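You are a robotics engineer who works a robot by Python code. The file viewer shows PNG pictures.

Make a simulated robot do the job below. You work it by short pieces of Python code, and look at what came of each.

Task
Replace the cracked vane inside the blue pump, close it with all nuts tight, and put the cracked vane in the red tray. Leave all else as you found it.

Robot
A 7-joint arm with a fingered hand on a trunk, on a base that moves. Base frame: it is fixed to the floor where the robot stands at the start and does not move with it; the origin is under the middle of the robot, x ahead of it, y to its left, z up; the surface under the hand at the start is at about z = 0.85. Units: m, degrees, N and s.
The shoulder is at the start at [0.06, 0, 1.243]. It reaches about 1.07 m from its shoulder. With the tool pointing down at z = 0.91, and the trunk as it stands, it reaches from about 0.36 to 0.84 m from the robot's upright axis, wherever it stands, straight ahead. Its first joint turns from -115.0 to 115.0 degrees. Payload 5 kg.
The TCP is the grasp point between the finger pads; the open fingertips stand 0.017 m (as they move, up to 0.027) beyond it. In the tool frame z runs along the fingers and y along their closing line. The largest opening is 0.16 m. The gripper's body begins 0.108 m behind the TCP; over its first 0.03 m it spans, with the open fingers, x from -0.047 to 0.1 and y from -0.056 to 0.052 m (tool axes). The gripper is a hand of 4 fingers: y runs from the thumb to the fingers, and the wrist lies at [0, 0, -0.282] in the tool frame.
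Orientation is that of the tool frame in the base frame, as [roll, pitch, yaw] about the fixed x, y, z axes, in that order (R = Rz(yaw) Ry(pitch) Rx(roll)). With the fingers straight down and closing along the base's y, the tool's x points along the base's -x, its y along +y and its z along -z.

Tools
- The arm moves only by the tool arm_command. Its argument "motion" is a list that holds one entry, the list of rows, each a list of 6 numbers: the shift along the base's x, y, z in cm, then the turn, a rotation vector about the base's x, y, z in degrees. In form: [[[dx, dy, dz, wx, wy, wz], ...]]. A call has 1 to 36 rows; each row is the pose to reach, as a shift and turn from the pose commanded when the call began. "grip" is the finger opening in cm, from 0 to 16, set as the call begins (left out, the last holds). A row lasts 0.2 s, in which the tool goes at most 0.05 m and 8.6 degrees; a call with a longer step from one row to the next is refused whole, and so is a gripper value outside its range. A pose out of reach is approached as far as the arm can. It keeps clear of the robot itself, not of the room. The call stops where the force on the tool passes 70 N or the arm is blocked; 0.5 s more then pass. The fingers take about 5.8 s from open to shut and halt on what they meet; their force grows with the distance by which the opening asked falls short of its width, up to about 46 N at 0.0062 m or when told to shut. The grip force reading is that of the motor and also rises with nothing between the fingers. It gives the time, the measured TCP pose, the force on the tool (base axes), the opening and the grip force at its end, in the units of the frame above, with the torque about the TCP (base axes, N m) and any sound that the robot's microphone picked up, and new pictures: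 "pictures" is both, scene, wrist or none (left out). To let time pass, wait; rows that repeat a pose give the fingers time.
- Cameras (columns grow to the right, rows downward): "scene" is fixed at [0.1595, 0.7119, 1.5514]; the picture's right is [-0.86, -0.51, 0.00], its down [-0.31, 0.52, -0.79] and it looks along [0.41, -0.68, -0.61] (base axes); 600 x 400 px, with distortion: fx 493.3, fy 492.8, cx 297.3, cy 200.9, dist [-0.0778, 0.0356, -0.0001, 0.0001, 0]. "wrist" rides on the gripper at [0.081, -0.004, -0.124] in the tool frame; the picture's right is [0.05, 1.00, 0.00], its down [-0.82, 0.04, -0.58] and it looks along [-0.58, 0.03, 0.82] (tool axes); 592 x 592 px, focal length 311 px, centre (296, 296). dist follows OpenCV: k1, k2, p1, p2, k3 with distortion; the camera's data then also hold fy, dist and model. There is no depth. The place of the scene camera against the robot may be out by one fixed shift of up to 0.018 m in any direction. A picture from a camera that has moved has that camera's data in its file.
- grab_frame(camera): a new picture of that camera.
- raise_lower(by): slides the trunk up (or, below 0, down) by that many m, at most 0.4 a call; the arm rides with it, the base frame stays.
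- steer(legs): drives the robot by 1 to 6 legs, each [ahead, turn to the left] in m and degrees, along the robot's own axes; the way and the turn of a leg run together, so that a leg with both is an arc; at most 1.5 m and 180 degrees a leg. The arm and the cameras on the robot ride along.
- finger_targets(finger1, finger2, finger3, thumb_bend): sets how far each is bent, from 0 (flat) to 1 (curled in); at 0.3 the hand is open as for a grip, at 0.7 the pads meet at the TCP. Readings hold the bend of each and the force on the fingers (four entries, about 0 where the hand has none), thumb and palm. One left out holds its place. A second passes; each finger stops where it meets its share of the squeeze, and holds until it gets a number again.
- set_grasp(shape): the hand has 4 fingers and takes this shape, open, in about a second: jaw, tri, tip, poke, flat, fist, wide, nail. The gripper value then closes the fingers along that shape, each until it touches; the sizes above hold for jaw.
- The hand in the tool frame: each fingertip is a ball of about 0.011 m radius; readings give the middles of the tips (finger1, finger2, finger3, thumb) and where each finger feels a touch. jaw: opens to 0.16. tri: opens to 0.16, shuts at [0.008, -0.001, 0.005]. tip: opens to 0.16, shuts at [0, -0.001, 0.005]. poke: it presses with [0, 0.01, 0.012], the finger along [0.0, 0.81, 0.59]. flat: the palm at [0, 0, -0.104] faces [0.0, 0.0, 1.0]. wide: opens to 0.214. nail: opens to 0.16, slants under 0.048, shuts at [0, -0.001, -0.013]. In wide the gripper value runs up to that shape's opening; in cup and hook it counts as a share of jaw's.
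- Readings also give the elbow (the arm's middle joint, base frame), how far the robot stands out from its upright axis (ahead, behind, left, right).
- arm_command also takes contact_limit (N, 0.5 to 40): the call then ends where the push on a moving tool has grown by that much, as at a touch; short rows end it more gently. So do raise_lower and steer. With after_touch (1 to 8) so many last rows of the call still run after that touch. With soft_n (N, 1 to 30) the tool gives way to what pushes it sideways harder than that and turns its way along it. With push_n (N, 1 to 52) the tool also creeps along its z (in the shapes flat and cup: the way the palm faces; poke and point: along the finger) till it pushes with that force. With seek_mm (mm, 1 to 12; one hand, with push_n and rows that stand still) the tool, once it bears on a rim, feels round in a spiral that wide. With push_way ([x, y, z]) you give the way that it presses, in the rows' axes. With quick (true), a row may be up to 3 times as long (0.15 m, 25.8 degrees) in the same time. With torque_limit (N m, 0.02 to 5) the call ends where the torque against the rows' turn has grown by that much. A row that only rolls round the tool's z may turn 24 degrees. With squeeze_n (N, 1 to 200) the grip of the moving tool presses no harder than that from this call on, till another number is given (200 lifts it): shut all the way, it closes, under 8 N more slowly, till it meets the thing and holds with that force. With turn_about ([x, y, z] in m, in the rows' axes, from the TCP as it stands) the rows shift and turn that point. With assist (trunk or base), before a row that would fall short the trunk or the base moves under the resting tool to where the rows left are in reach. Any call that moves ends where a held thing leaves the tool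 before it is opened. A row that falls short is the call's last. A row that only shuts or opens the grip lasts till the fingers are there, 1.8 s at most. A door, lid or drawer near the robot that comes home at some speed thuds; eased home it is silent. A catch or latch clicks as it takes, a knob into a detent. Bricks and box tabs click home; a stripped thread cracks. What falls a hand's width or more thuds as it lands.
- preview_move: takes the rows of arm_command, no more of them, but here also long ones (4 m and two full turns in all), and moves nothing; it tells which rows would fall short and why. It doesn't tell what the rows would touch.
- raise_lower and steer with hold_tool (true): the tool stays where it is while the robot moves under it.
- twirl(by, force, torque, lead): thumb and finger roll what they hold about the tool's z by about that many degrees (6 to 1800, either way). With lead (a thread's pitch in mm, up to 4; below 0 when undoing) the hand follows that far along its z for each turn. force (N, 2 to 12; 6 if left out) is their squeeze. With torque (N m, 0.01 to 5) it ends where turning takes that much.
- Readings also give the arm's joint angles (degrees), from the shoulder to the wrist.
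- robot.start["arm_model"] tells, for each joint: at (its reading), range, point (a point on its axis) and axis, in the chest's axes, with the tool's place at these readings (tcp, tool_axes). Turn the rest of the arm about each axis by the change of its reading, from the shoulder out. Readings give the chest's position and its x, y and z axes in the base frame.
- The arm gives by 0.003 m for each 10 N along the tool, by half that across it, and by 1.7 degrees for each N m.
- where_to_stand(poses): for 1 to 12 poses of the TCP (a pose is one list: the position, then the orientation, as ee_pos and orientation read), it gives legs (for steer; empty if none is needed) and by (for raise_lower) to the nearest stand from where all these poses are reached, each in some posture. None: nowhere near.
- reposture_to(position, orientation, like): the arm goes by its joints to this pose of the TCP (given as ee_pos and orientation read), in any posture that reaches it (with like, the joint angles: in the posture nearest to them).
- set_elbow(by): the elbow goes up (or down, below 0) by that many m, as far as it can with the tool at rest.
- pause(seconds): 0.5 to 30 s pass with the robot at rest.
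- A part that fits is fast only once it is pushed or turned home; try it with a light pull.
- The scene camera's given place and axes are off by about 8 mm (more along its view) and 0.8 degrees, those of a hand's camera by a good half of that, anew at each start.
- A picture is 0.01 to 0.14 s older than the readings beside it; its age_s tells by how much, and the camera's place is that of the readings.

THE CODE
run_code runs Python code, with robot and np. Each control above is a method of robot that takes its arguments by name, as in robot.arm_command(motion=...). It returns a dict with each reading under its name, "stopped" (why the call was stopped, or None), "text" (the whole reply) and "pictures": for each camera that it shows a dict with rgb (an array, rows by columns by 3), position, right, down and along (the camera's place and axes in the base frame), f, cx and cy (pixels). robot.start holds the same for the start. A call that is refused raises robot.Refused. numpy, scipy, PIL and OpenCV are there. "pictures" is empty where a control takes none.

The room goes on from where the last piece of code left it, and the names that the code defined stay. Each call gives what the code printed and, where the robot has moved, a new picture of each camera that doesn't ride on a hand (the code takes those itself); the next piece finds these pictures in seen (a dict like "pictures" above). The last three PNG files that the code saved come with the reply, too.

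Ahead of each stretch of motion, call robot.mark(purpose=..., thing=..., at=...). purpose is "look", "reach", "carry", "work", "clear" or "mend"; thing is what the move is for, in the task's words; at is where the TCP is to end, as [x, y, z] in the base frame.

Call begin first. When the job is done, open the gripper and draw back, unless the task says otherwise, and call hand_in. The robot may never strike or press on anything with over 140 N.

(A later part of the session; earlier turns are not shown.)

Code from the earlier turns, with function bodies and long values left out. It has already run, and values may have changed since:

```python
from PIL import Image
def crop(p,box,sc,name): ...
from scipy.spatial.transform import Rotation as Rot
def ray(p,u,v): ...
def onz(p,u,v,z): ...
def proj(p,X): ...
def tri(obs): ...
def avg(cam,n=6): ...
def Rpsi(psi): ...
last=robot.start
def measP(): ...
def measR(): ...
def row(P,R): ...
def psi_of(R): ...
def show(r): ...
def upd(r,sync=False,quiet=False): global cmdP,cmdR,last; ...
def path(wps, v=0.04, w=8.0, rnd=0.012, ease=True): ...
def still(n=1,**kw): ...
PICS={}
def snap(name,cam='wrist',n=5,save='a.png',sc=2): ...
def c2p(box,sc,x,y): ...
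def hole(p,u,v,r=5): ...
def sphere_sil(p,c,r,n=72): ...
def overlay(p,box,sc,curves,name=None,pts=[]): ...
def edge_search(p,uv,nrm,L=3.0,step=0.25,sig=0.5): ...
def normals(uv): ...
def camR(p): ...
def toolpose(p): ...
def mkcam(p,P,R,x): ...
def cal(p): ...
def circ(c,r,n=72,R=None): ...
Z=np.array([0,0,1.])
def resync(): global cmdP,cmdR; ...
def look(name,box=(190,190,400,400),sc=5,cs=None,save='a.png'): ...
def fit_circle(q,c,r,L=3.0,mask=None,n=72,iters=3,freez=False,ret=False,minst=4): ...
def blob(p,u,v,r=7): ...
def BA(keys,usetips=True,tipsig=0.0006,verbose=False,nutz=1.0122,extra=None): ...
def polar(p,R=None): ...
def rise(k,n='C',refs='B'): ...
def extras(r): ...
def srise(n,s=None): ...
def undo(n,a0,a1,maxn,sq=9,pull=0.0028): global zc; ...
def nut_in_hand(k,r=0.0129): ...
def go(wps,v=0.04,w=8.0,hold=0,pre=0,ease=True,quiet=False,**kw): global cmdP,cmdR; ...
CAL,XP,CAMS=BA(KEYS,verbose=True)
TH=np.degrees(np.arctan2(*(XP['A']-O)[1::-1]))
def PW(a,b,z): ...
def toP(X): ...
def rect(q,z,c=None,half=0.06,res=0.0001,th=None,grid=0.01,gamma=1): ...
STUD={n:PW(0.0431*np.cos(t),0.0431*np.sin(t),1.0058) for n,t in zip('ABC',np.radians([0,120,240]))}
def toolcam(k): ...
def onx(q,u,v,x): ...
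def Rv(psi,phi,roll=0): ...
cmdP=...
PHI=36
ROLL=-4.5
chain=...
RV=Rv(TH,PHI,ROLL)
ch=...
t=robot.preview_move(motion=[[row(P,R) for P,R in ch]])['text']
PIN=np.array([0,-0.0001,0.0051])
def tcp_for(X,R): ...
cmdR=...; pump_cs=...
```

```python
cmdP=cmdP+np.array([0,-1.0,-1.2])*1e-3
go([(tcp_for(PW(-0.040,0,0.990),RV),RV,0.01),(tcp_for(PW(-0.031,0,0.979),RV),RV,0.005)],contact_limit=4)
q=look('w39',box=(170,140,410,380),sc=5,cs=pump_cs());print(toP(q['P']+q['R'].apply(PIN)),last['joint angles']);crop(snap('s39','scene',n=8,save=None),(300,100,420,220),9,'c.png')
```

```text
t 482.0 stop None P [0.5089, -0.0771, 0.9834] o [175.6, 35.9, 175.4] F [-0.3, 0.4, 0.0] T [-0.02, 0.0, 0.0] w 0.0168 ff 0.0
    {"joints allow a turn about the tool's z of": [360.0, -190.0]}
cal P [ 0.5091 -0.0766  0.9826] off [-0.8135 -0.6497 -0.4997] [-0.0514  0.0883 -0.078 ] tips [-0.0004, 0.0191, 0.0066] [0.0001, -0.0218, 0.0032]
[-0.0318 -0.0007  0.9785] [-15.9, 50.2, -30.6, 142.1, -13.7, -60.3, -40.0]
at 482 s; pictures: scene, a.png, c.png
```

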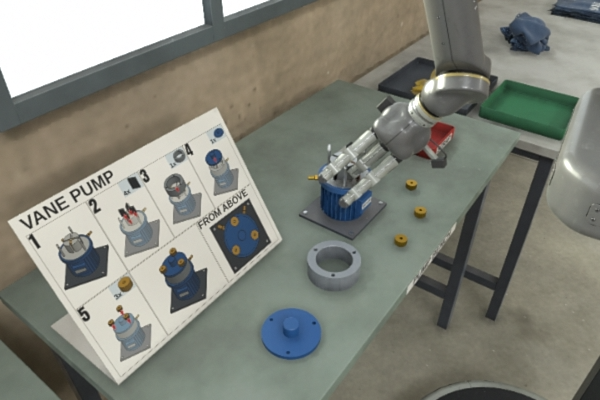

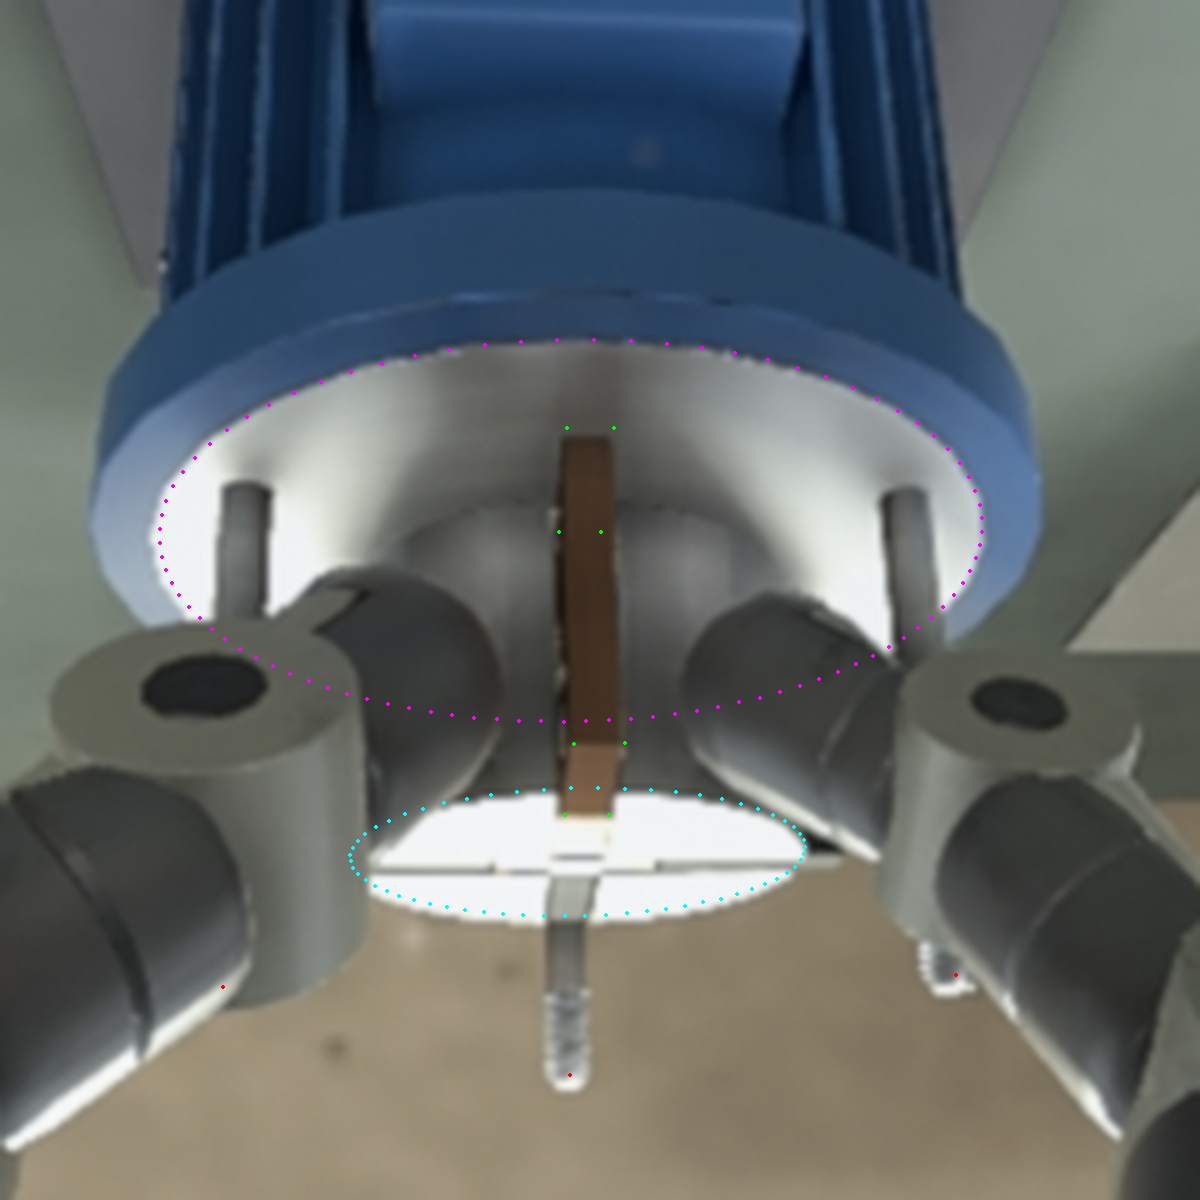

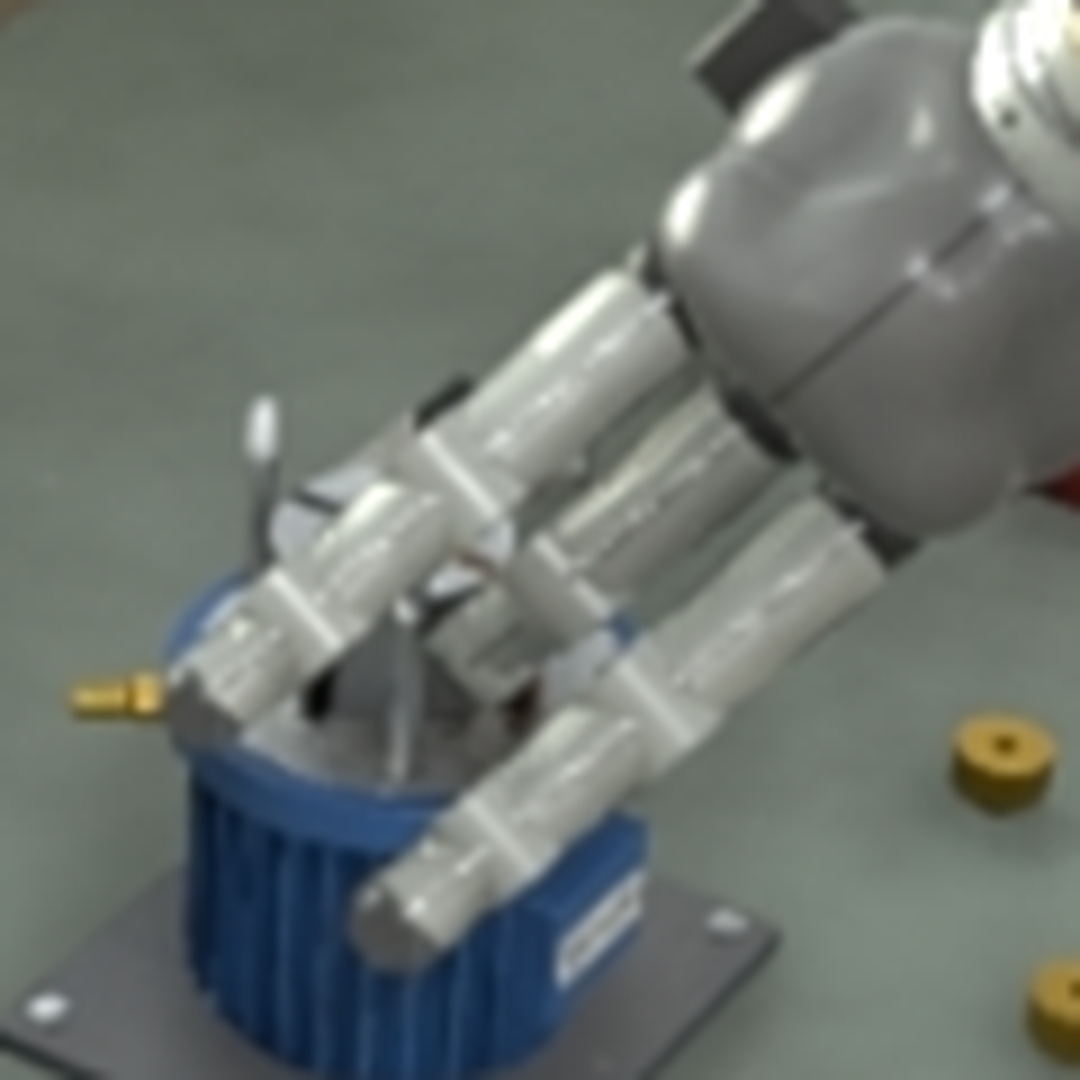

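```python
go([(tcp_for(PW(-0.0304,0,0.979),RV),RV)],ease=False,hold=4,grip=0,squeeze_n=10)
q=look('w40',box=(170,140,410,380),sc=5,cs=pump_cs());print(toP(q['P']+q['R'].apply(PIN)),last['fingertips'],last['finger forces'])
```

```text
t 483.9 stop None P [0.5078, -0.0757, 0.9833] o [175.6, 35.9, 175.4] F [-3.0, 0.0, -0.5] T [0.01, 0.1, -0.01] w 0.0009 ff 10.2
    {'mean force': [-2.84, 0.52, 0.25], 'touch': [None, [-0.0009, 0.0031, 0.0077], None, [-0.0009, -0.0062, 0.0084]], "joints allow a turn about the tool's z of": [360.0, -190.0]}
cal P [ 0.5086 -0.0756  0.9832] off [-1.8711  0.4116  0.1282] [-0.0129  0.1072 -0.04  ] tips [0.0002, 0.01, 0.006] [0.0002, -0.0136, 0.0042]
[-0.0323  0.0003  0.9791] [[0.0298, 0.1, 0.0033], [0.0002, 0.01, 0.006], [-0.0295, 0.1002, 0.0018], [0.0002, -0.0136, 0.0042]] [0.1, 10.3, 0.0, 0.0, 9.8, 0.0]
at 484 s; pictures: scene, a.png
```

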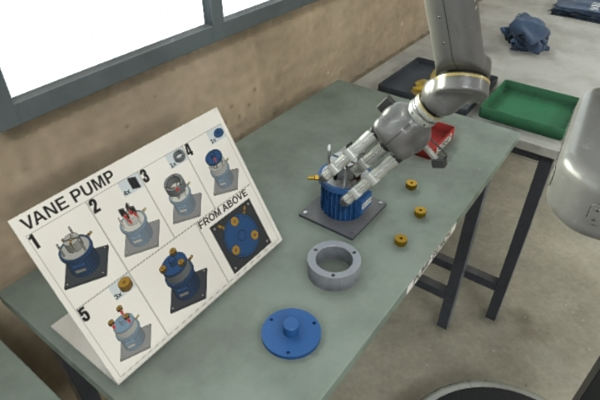

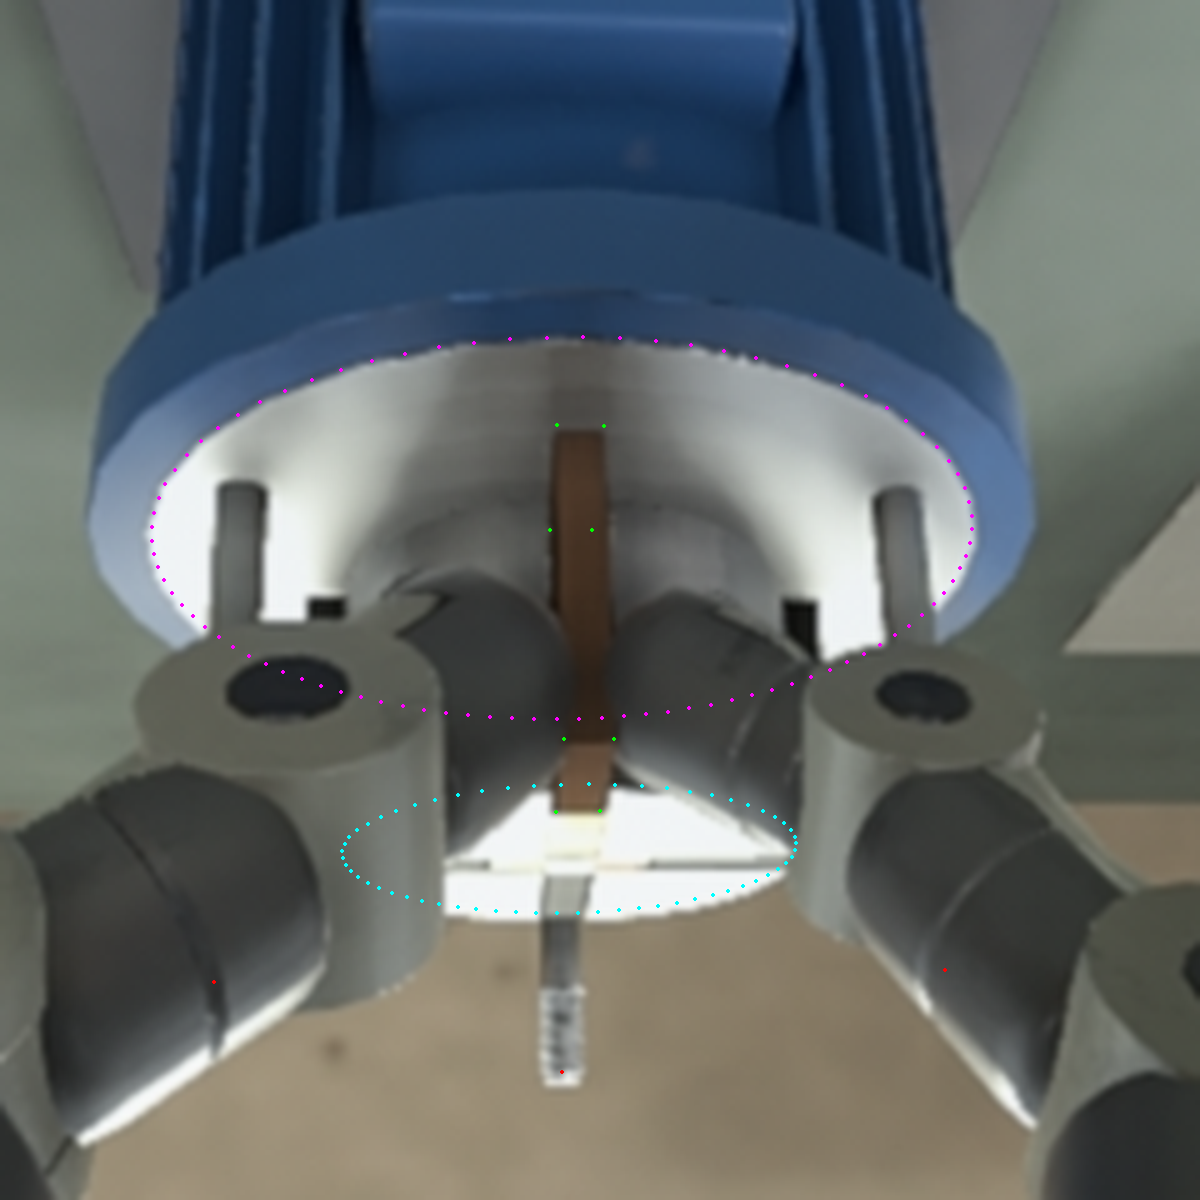

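```python
robot.mark(purpose='carry',thing='cracked vane',at=[0.49,-0.45,0.886])
go([(tcp_for(PW(-0.035,0,0.983),RV),RV,0.003),(tcp_for(PW(-0.046,0,1.005),RV),RV,0.007)],contact_limit=7)
q=look('w41',box=(170,140,410,380),sc=5,cs=pump_cs());print(toP(q['P']+q['R'].apply(PIN)),last['fingertips'],last['finger forces'])
Image.fromarray(np.hstack([overlay(PICS[k],(262,215,312,315),9,[]) for k in('w39','w40','w41')])).save('b.png')
q=CAMS['w0'];print([onz(q,*c2p((170,220),5,*v),0.882) for v in((68,108),(620,165),(580,480),(95,432))])
```

```text
t 485.9 stop None P [0.4959, -0.0746, 1.0091] o [175.6, 35.9, 175.4] F [-0.1, 0.5, -0.5] T [0.01, -0.01, -0.03] w 0.0007 ff 4.8
    {'touch': [None, [-0.0002, 0.0024, 0.0061], None, [-0.0006, -0.0033, 0.0054]], "joints allow a turn about the tool's z of": [360.0, -200.0]}
cal P [ 0.4955 -0.0745  1.0091] off [ 0.5126  0.2871 -0.0372] [-0.0783  0.0361 -0.0821] tips [0.0004, 0.0102, 0.0075] [0.0002, -0.0136, 0.0042]
[-0.0455  0.0003  1.005 ] [[0.0303, 0.1025, 0.0012], [0.0004, 0.0102, 0.0075], [-0.0304, 0.1022, 0.0005], [0.0002, -0.0136, 0.0042]] [0.1, 4.5, 0.0, 0.0, 4.4, 0.0]
[array([ 0.4366, -0.524 ,  0.882 ]), array([ 0.4464, -0.377 ,  0.882 ]), array([ 0.556 , -0.3847,  0.882 ]), array([ 0.5446, -0.533 ,  0.882 ])]
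at 486 s; pictures: scene, a.png, b.png
```

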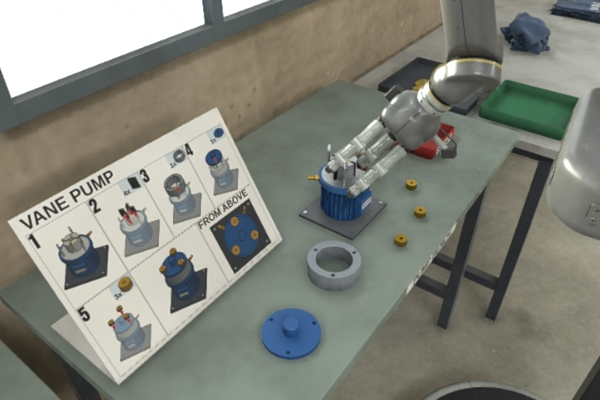

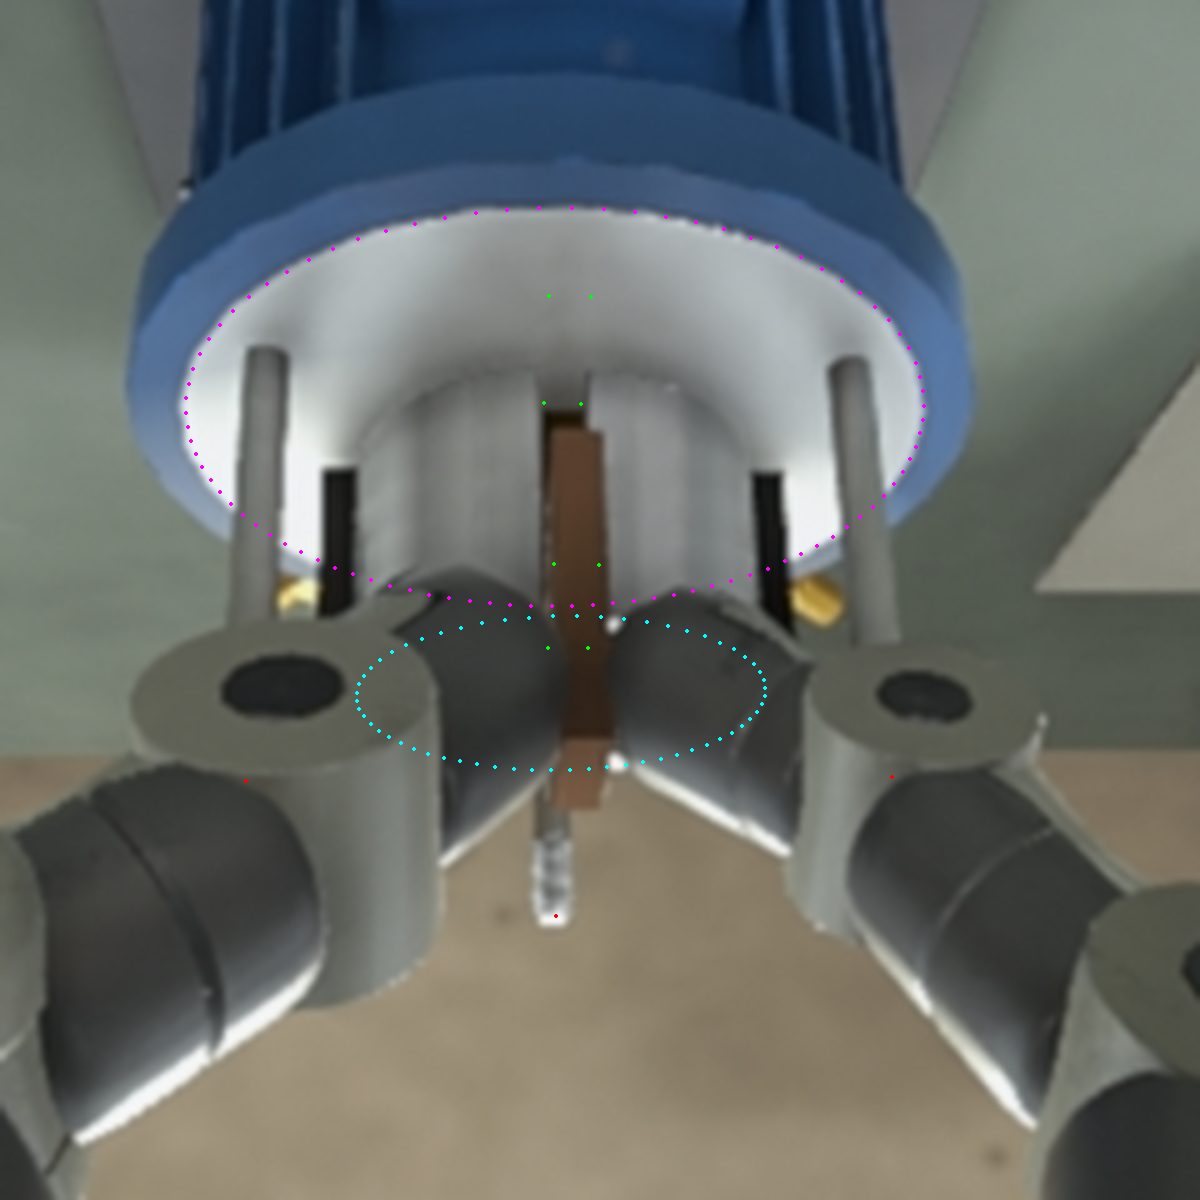

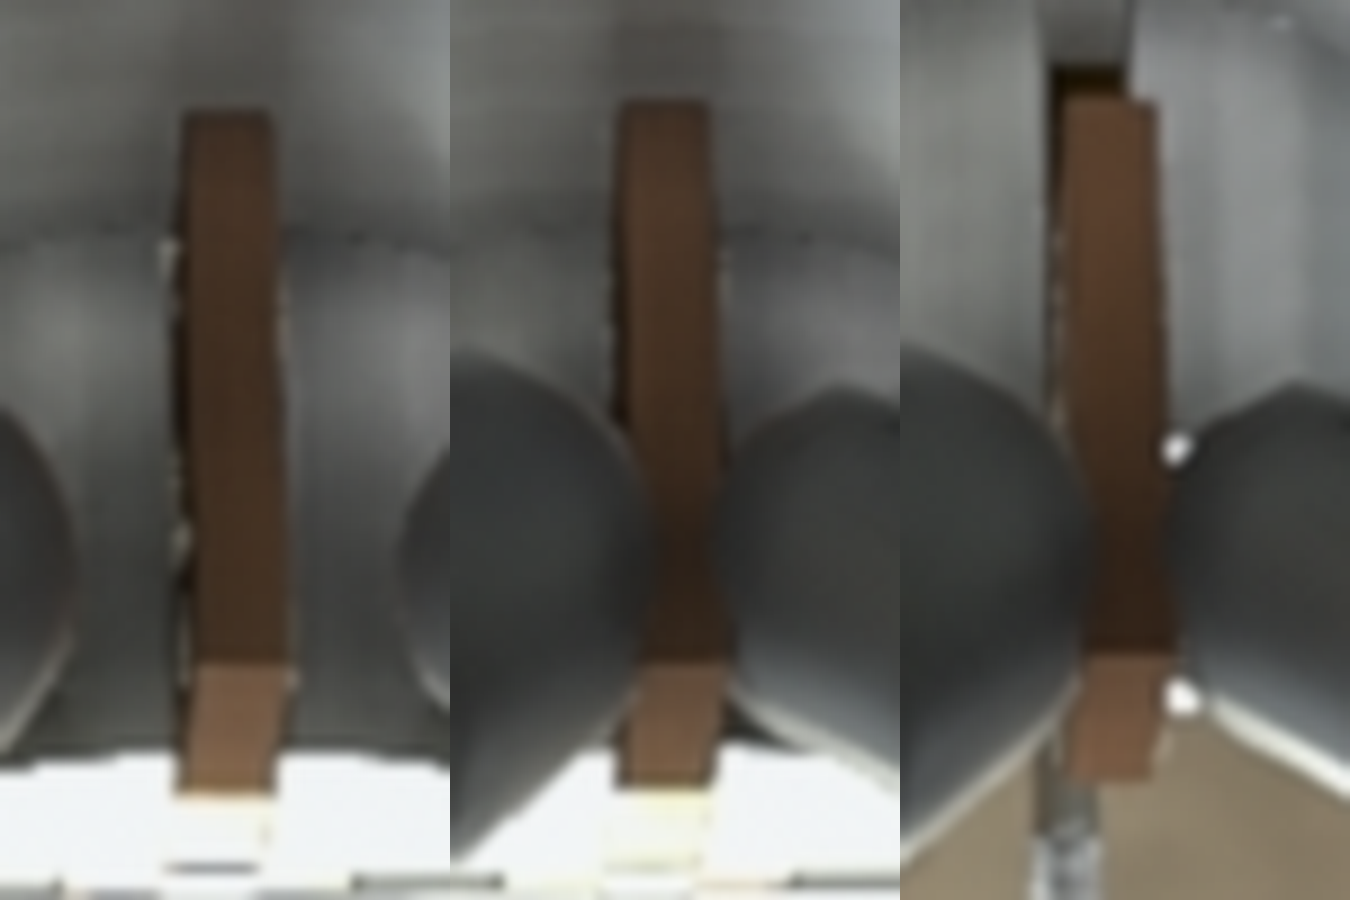

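```python
def wp(X,R,v=None): return (tcp_for(X,R),R) if v is None else (tcp_for(X,R),R,v)
RT=Rv(TH+60,PHI,ROLL);TR=(0.485,-0.46)
wps=[wp(PW(-0.044,0,1.052),Rv(TH,28,ROLL),0.018),wp((0.492,-0.25,1.052),Rv(TH+25,33,ROLL)),wp((*TR,0.95),RT),wp((*TR,0.897),RT,0.02)]
rows,_,_=path(wps,0.035,7);t=robot.preview_move(motion=[rows.tolist()])['text'];print(t)
if t.startswith('every'):
    go(wps,v=0.035,w=7,grip=0,squeeze_n=12)
q=look('w42',box=(50,100,550,450),sc=2.5,cs=[]);print(last['fingertips'],last['joint angles']);crop(snap('s42','scene',n=4,save=None),(370,70,490,190),8,'c.png')
```

```text
every row is in reach
fingertips at the last pose, as now bent (base frame): [[0.384, -0.428, 0.889], [0.477, -0.453, 0.896], [0.411, -0.388, 0.925], [0.496, -0.468, 0.897]]
t 490.2 stop None P [0.4842, -0.4619, 0.9014] o [175.6, 36.2, -124.9] F [-1.0, -0.1, -0.5] T [0.01, 0.04, 0.02] w 0.0014 ff 5.3
    {'touch': [None, [0.0008, 0.0015, 0.0068], None, [0.0004, -0.0028, 0.0053]], "joints allow a turn about the tool's z of": [190.0, -150.0]}
cal P [ 0.4844 -0.4616  0.9005] off [ 0.8566  1.0518 -0.5787] [ 0.1686 -0.2287 -0.3711] tips [0.0004, 0.0102, 0.0075] [0.0002, -0.0136, 0.0042]
[[0.0303, 0.0972, 0.0044], [0.0004, 0.0102, 0.0075], [-0.0292, 0.0987, 0.0026], [0.0002, -0.0136, 0.0042]] [46.7, 85.5, -31.2, 51.5, -86.3, -98.6, -23.3]
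at 490 s; pictures: scene, a.png, c.png
```

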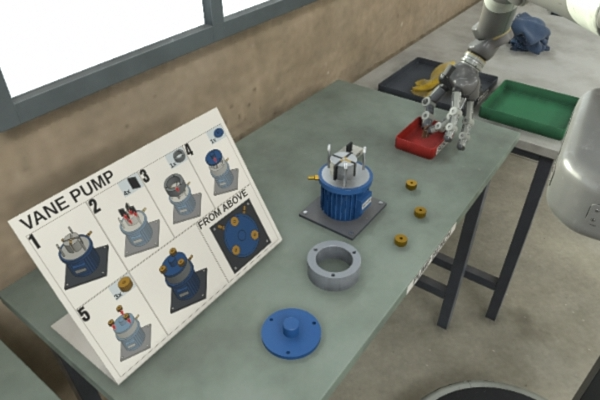

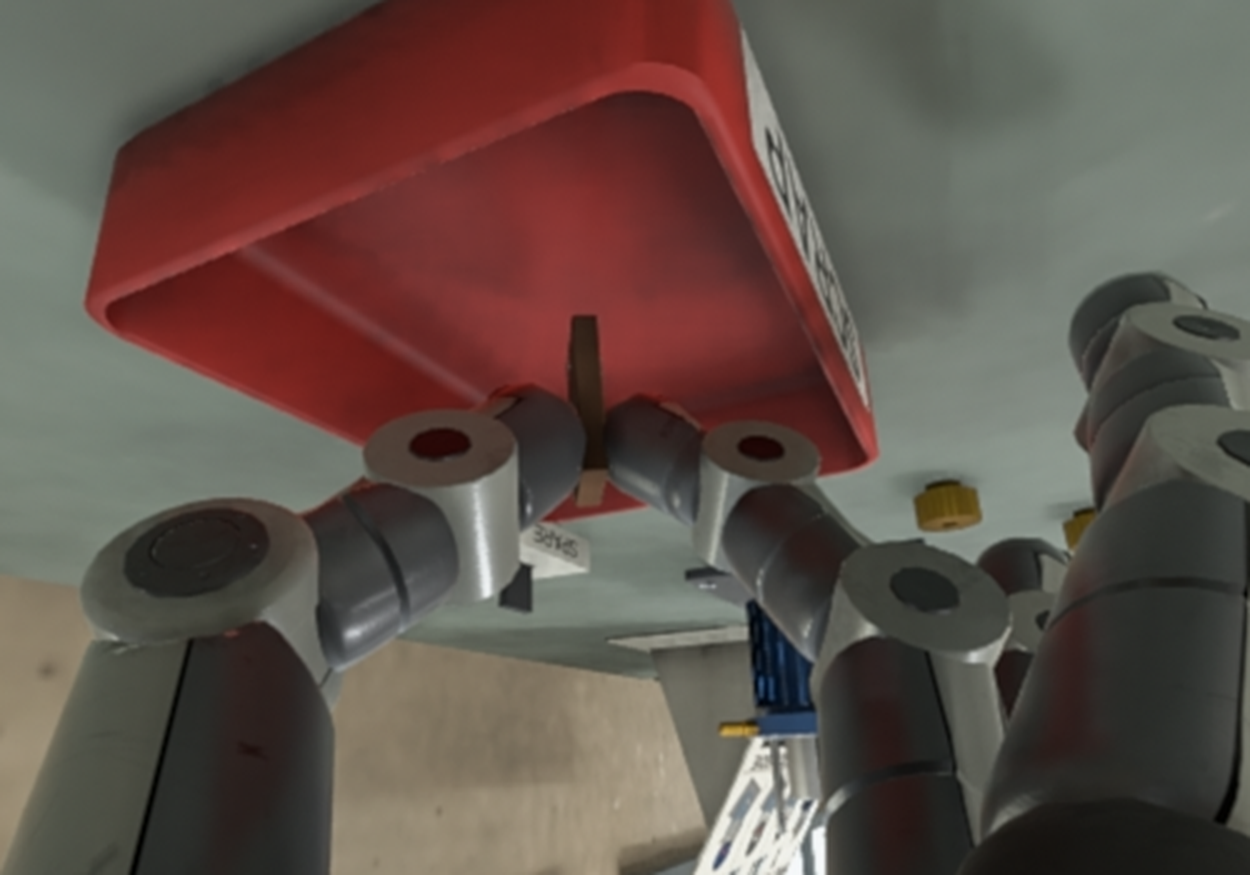

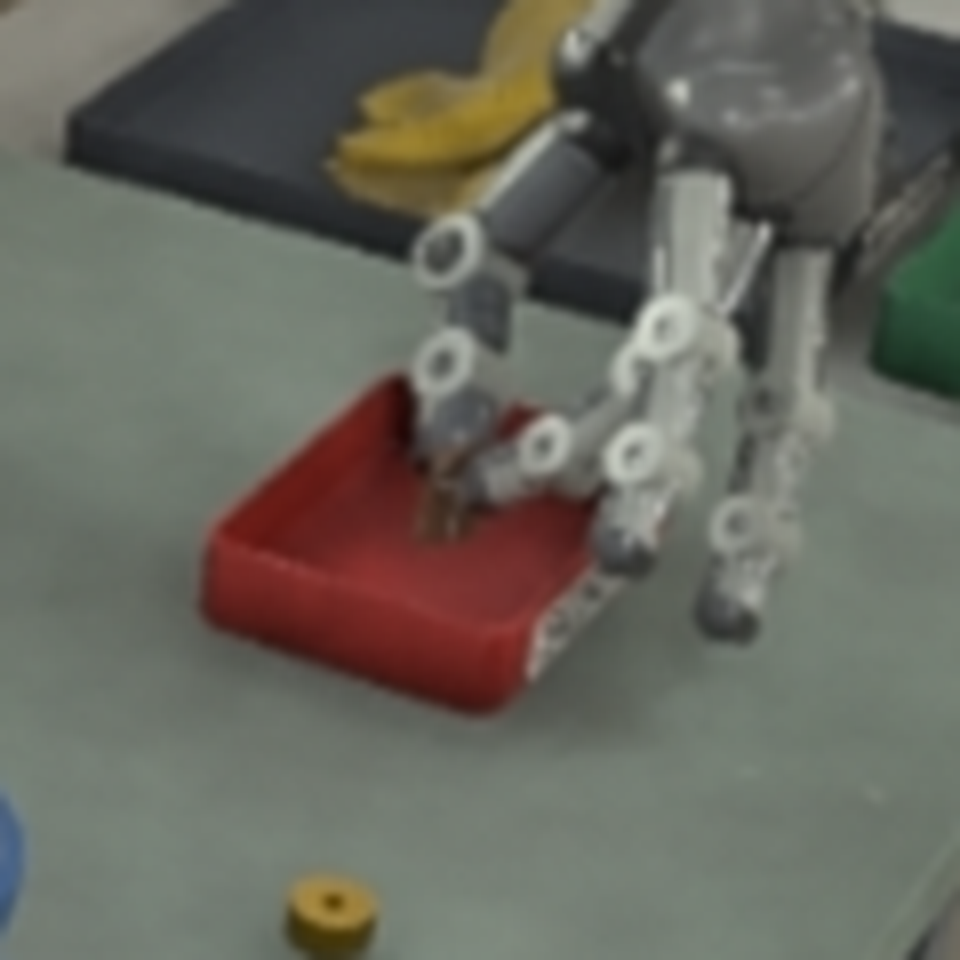

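```python
TR=(0.494,-0.46)
r=go([wp((*TR,0.887),RT,0.005),wp((*TR,0.8795),RT,0.002)],contact_limit=2.2)
print('pinch',measP()+measR().apply(PIN))
robot.mark(purpose='clear',thing='cracked vane',at=list(cmdP))
still(1,grip=1.9)
q=look('w43',box=(150,150,450,400),sc=4,cs=[]);print(last['fingertips']);crop(snap('s43','scene',n=4,save=None),(370,70,490,190),8,'c.png')
```

```text
t 492.3 stop stopped in row 8: the force on the tool changed by as much as was asked; the commanded pose now lies on the row's line, as far along as the tool got P [0.4937, -0.463, 0.8863] o [175.7, 36.2, -124.9] F [-0.1, 0.3, 2.1] T [0.01, -0.03, -0.03] w 0.001 ff 6.7
    {'touch': [None, [0.0001, 0.0013, 0.0058], None, [-0.0003, -0.0038, 0.0046]], "joints allow a turn about the tool's z of": [190.0, -150.0], 'stopped in row 8': "the force on the tool changed by as much as was asked; the commanded pose now lies on the row's line, as far along as the tool got"}
pinch [ 0.4952 -0.4604  0.8822]
t 493.8 stop None P [0.4938, -0.4632, 0.8861] o [175.7, 36.2, -124.9] F [-0.4, 0.1, -0.5] T [0.0, 0.01, -0.01] w 0.0186 ff 0.0
    {'mean force': [0.04, 0.1, 0.52], "joints allow a turn about the tool's z of": [190.0, -150.0]}
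cal P [ 0.4937 -0.4627  0.8861] off [ 1.1598 -0.0893 -0.2043] [ 0.0866 -0.2192 -0.3781] tips [0.0001, 0.0205, 0.007] [-0.0004, -0.0222, 0.0038]
[[0.0298, 0.1236, -0.0136], [0.0001, 0.0205, 0.007], [-0.0293, 0.1236, -0.0137], [-0.0004, -0.0222, 0.0038]]
at 494 s; pictures: scene, a.png, c.png
```

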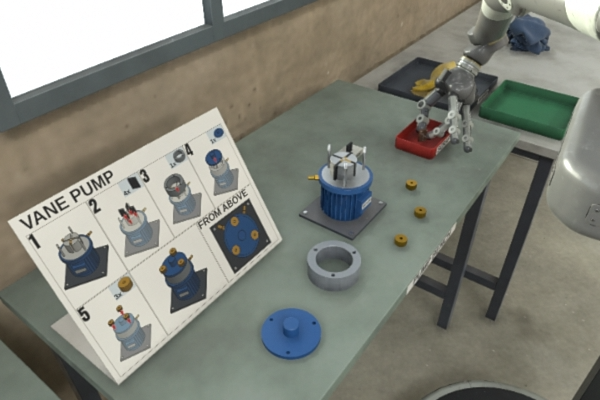

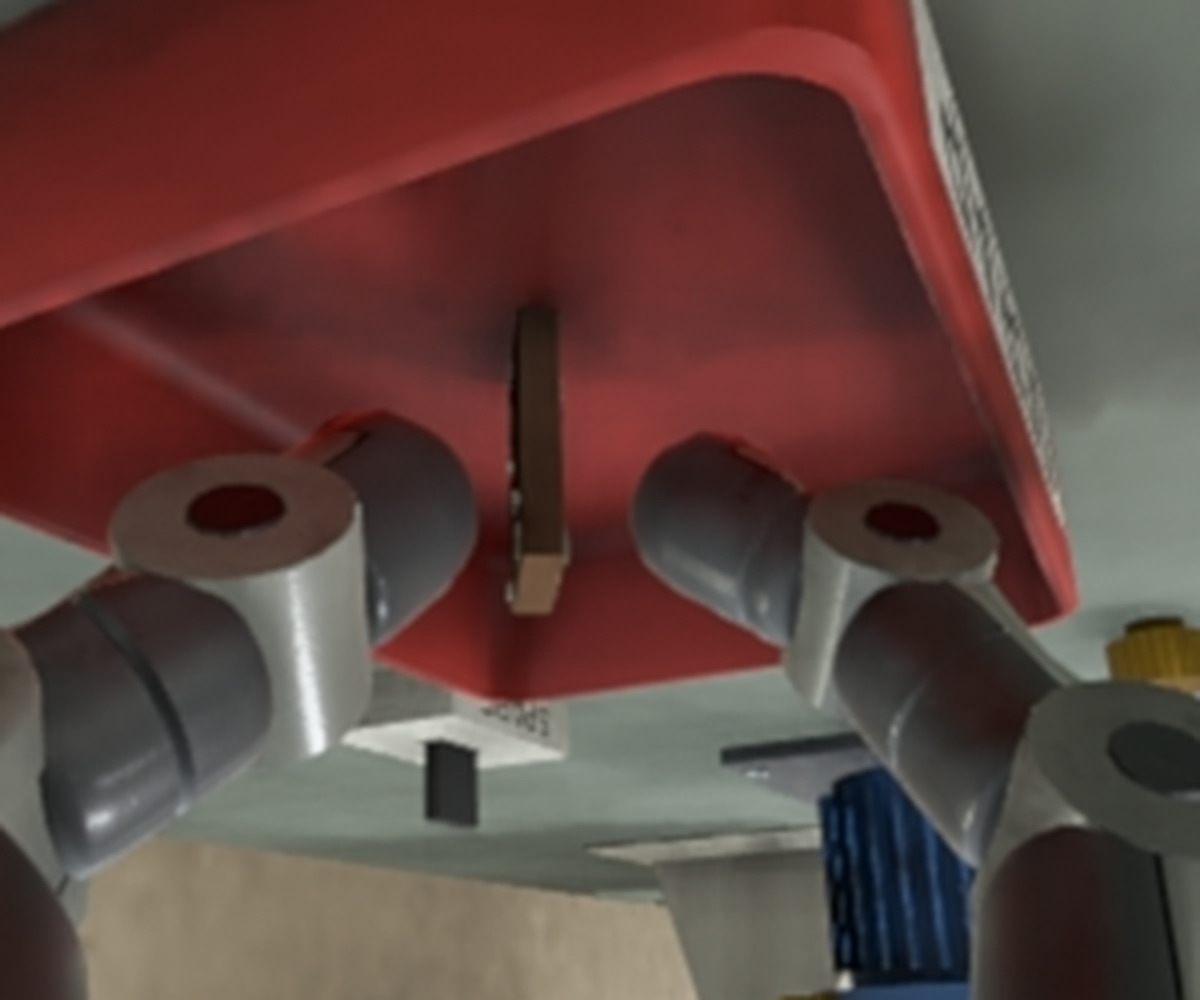

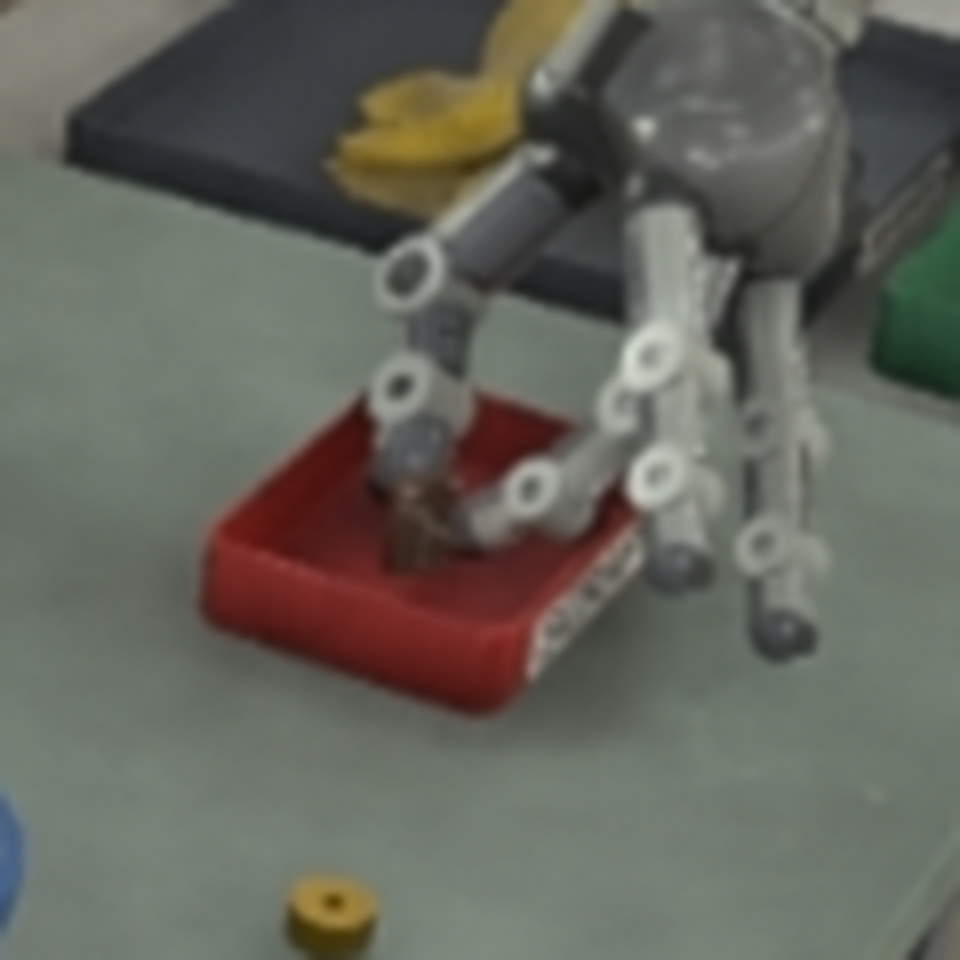

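```python
RSP=Rv(TH+90,PHI,ROLL);SPc=np.array([0.638,-0.286,0.8875])
def SW(a,b,z): return np.array([*(SPc+Rot.from_euler('z',TH+90,degrees=True).apply([a,b,0]))[:2],z])
robot.mark(purpose='reach',thing='spare vane',at=list(tcp_for(SW(-0.0087,0,0.8815),RSP)))
cmdR=Rot.from_rotvec([0.1,-0.2,-0.3],degrees=True)*cmdR
wps=[wp((TR[0]-0.002,TR[1]-0.003,0.925),RT,0.015),wp((0.56,-0.39,0.94),Rv(TH+75,PHI,ROLL)),wp(SW(-0.04,0,0.925),RSP),wp(SW(-0.024,0,0.903),RSP,0.015)]
rows,_,_=path(wps,0.03,7);t=robot.preview_move(motion=[rows.tolist()+[row(*wp(SW(-0.0087,0,0.8815),RSP))]])['text'];print(t)
if t.startswith('every'): go(wps,v=0.03,w=7)
def sp_pts(): return np.array([SW(a,b,z) for a in(-0.0115,0.0115) for b in(-0.0026,0.0026) for z in(0.8662,SPc[2])])
def sp_cs(): return [np.array([XP[n] for n in('h1','h2','h3','h4')]),sp_pts()]
q=look('w44',box=(210,170,370,330),sc=7,cs=sp_cs());print(last['joint angles'])
def around(k,X,half,sc,cs):
    q=CAMS[k] if k in CAMS else cal(k);u,v=proj(q,X)[0].round().astype(int);return overlay(q,(u-half,v-half,u+half,v+half),sc,cs)
Image.fromarray(np.hstack([around(k,SPc-Z*0.015,h,s,sp_cs()) for k,h,s in(('w43',35,10),('w2',70,5))])).save('b.png')
```

```text
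would fall short: row 11 (row 11: the arm is stretched; short by 0.011 m and 1.0 degrees; another posture of the arm reaches the last pose; with assist the robot looks for a place from which the rows are in reach)
fingertips at the last pose, as now bent (base frame): [[0.512, -0.326, 0.888], [0.617, -0.293, 0.881], [0.516, -0.277, 0.923], [0.659, -0.296, 0.881]]
cal P [ 0.4937 -0.4627  0.8861] off [ 1.1598 -0.0893 -0.2043] [-0.0134 -0.0191 -0.0781] tips [0.0001, 0.0205, 0.007] [-0.0004, -0.0222, 0.0038]
[47.2, 88.1, -30.7, 47.5, -86.2, -98.3, -21.7]
at 494 s; pictures: scene, a.png, b.png
```

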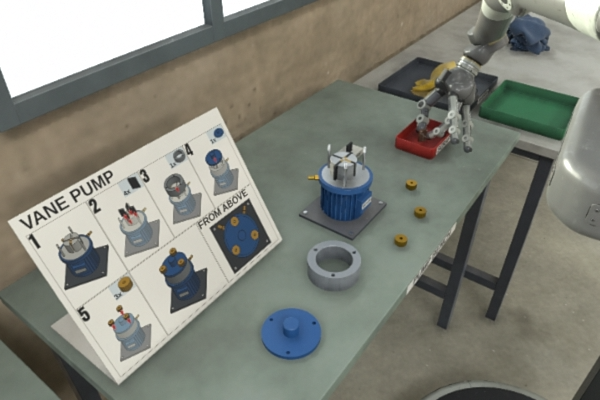

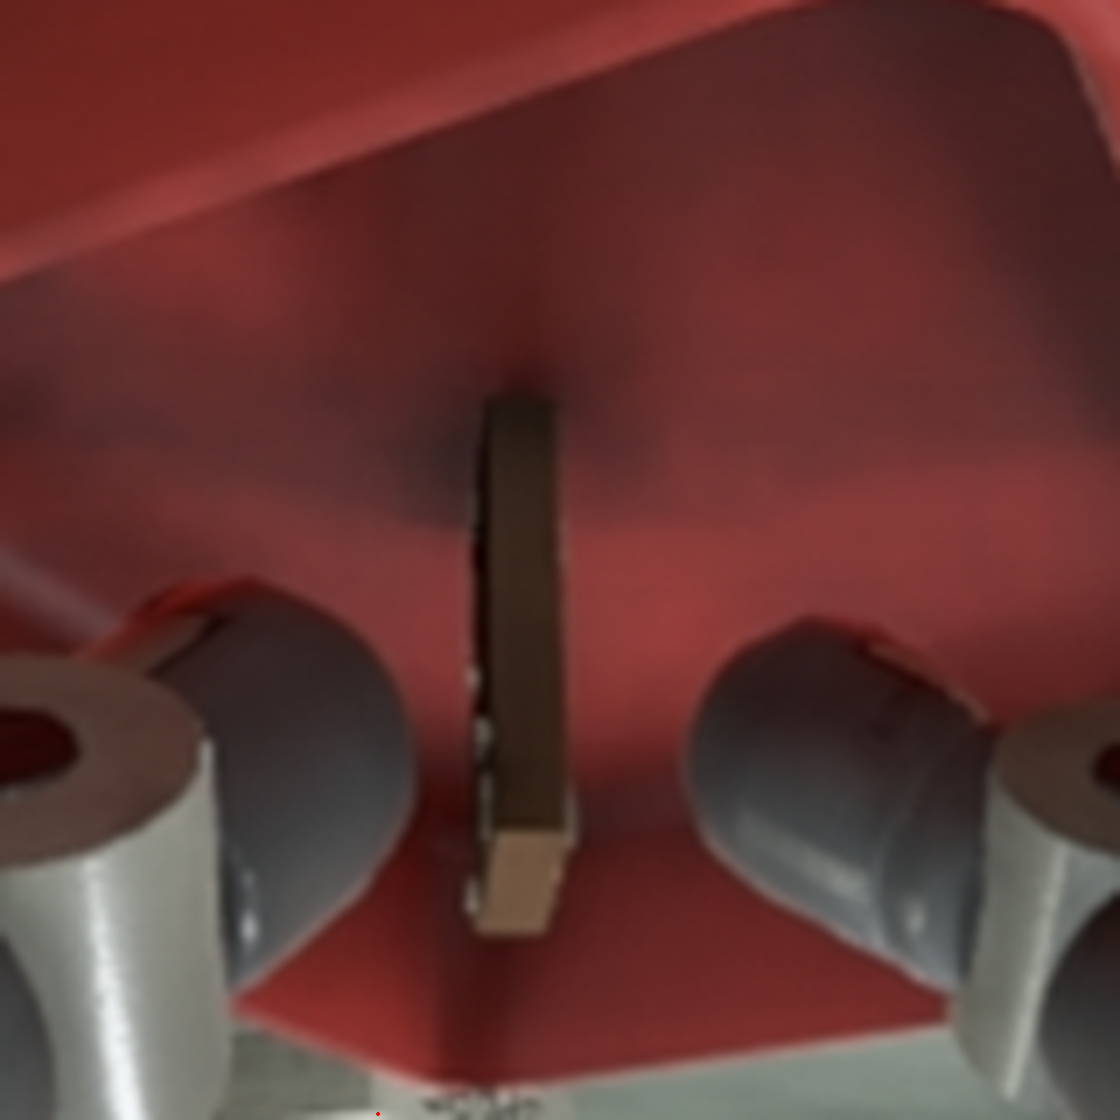

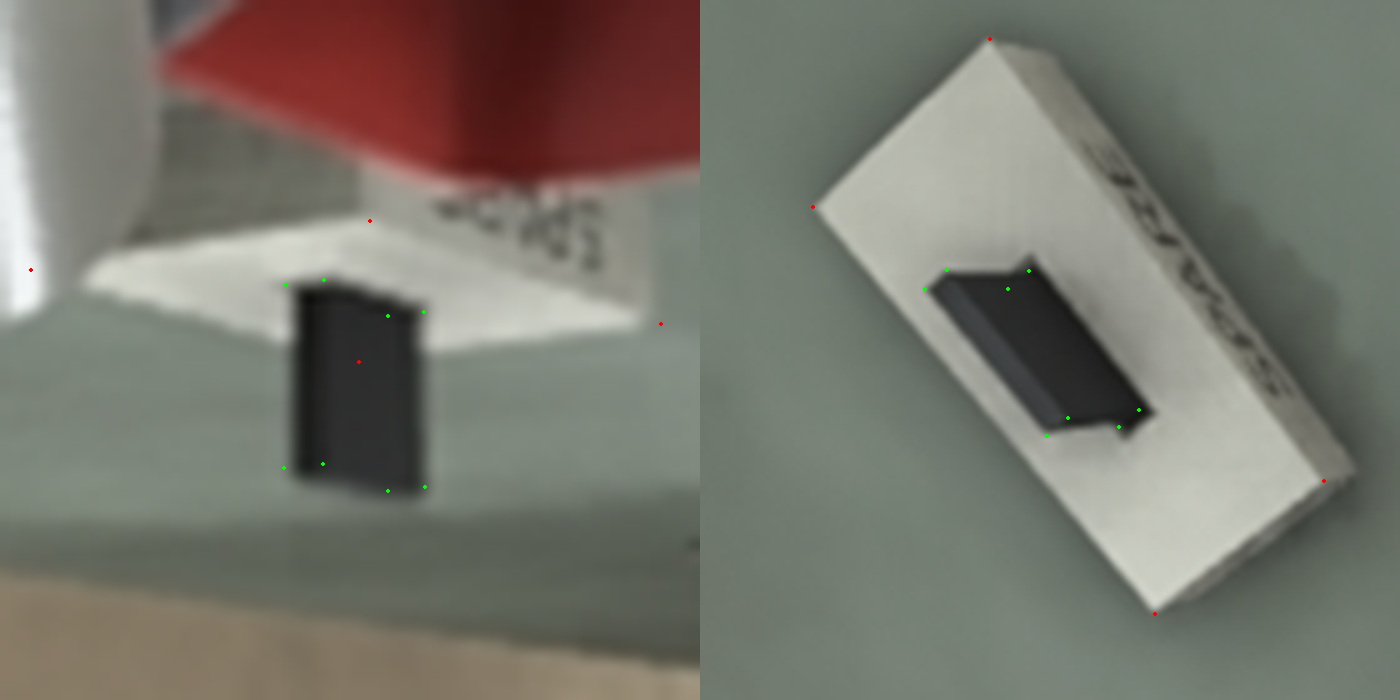

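```python
wps=[wp((TR[0]-0.002,TR[1]-0.003,0.925),RT,0.015),wp((0.555,-0.39,0.97),Rv(TH+73,PHI,ROLL)),wp(SW(-0.013,0,0.985),RSP)]
rows,_,_=path(wps,0.03,7);t=robot.preview_move(motion=[rows.tolist()+[row(*wp(SW(-0.0087,0,0.8815+0.08),RSP))]])['text'];print(t)
if t.startswith('every'):
    go(wps,v=0.03,w=7)
    upd(robot.raise_lower(by=-0.08));cmdP=cmdP-Z*0.08
q=look('w44',box=(210,170,370,330),sc=7,cs=sp_cs());print(last['joint angles'],last['trunk travel left (down, up)'])
```

```text
every row is in reach
fingertips at the last pose, as now bent (base frame): [[0.512, -0.326, 0.968], [0.617, -0.293, 0.961], [0.516, -0.277, 1.003], [0.659, -0.296, 0.961]]
t 496.7 stop None P [0.6339, -0.3006, 0.9889] o [175.2, 35.6, -94.6] F [0.5, 0.7, -0.8] T [0.0, -0.04, 0.02] w 0.0184 ff 0.1
    {"joints allow a turn about the tool's z of": [180.0, -160.0]}
t 498.2 stop None P [0.6345, -0.3009, 0.9087] o [175.3, 35.6, -94.6] F [-0.1, 0.3, 0.0] T [0.03, -0.04, 0.01] w 0.0184 ff 0.2
cal P [ 0.6344 -0.3011  0.9079] off [-2.627   0.8855 -1.2541] [-0.3451  0.1875  0.1093] tips [0.0001, 0.0205, 0.007] [-0.0004, -0.0222, 0.0038]
[29.6, 81.7, -26.1, 40.7, -92.8, -111.7, -14.1] [-0.88, 0.11]
at 498 s; pictures: scene, a.png
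```

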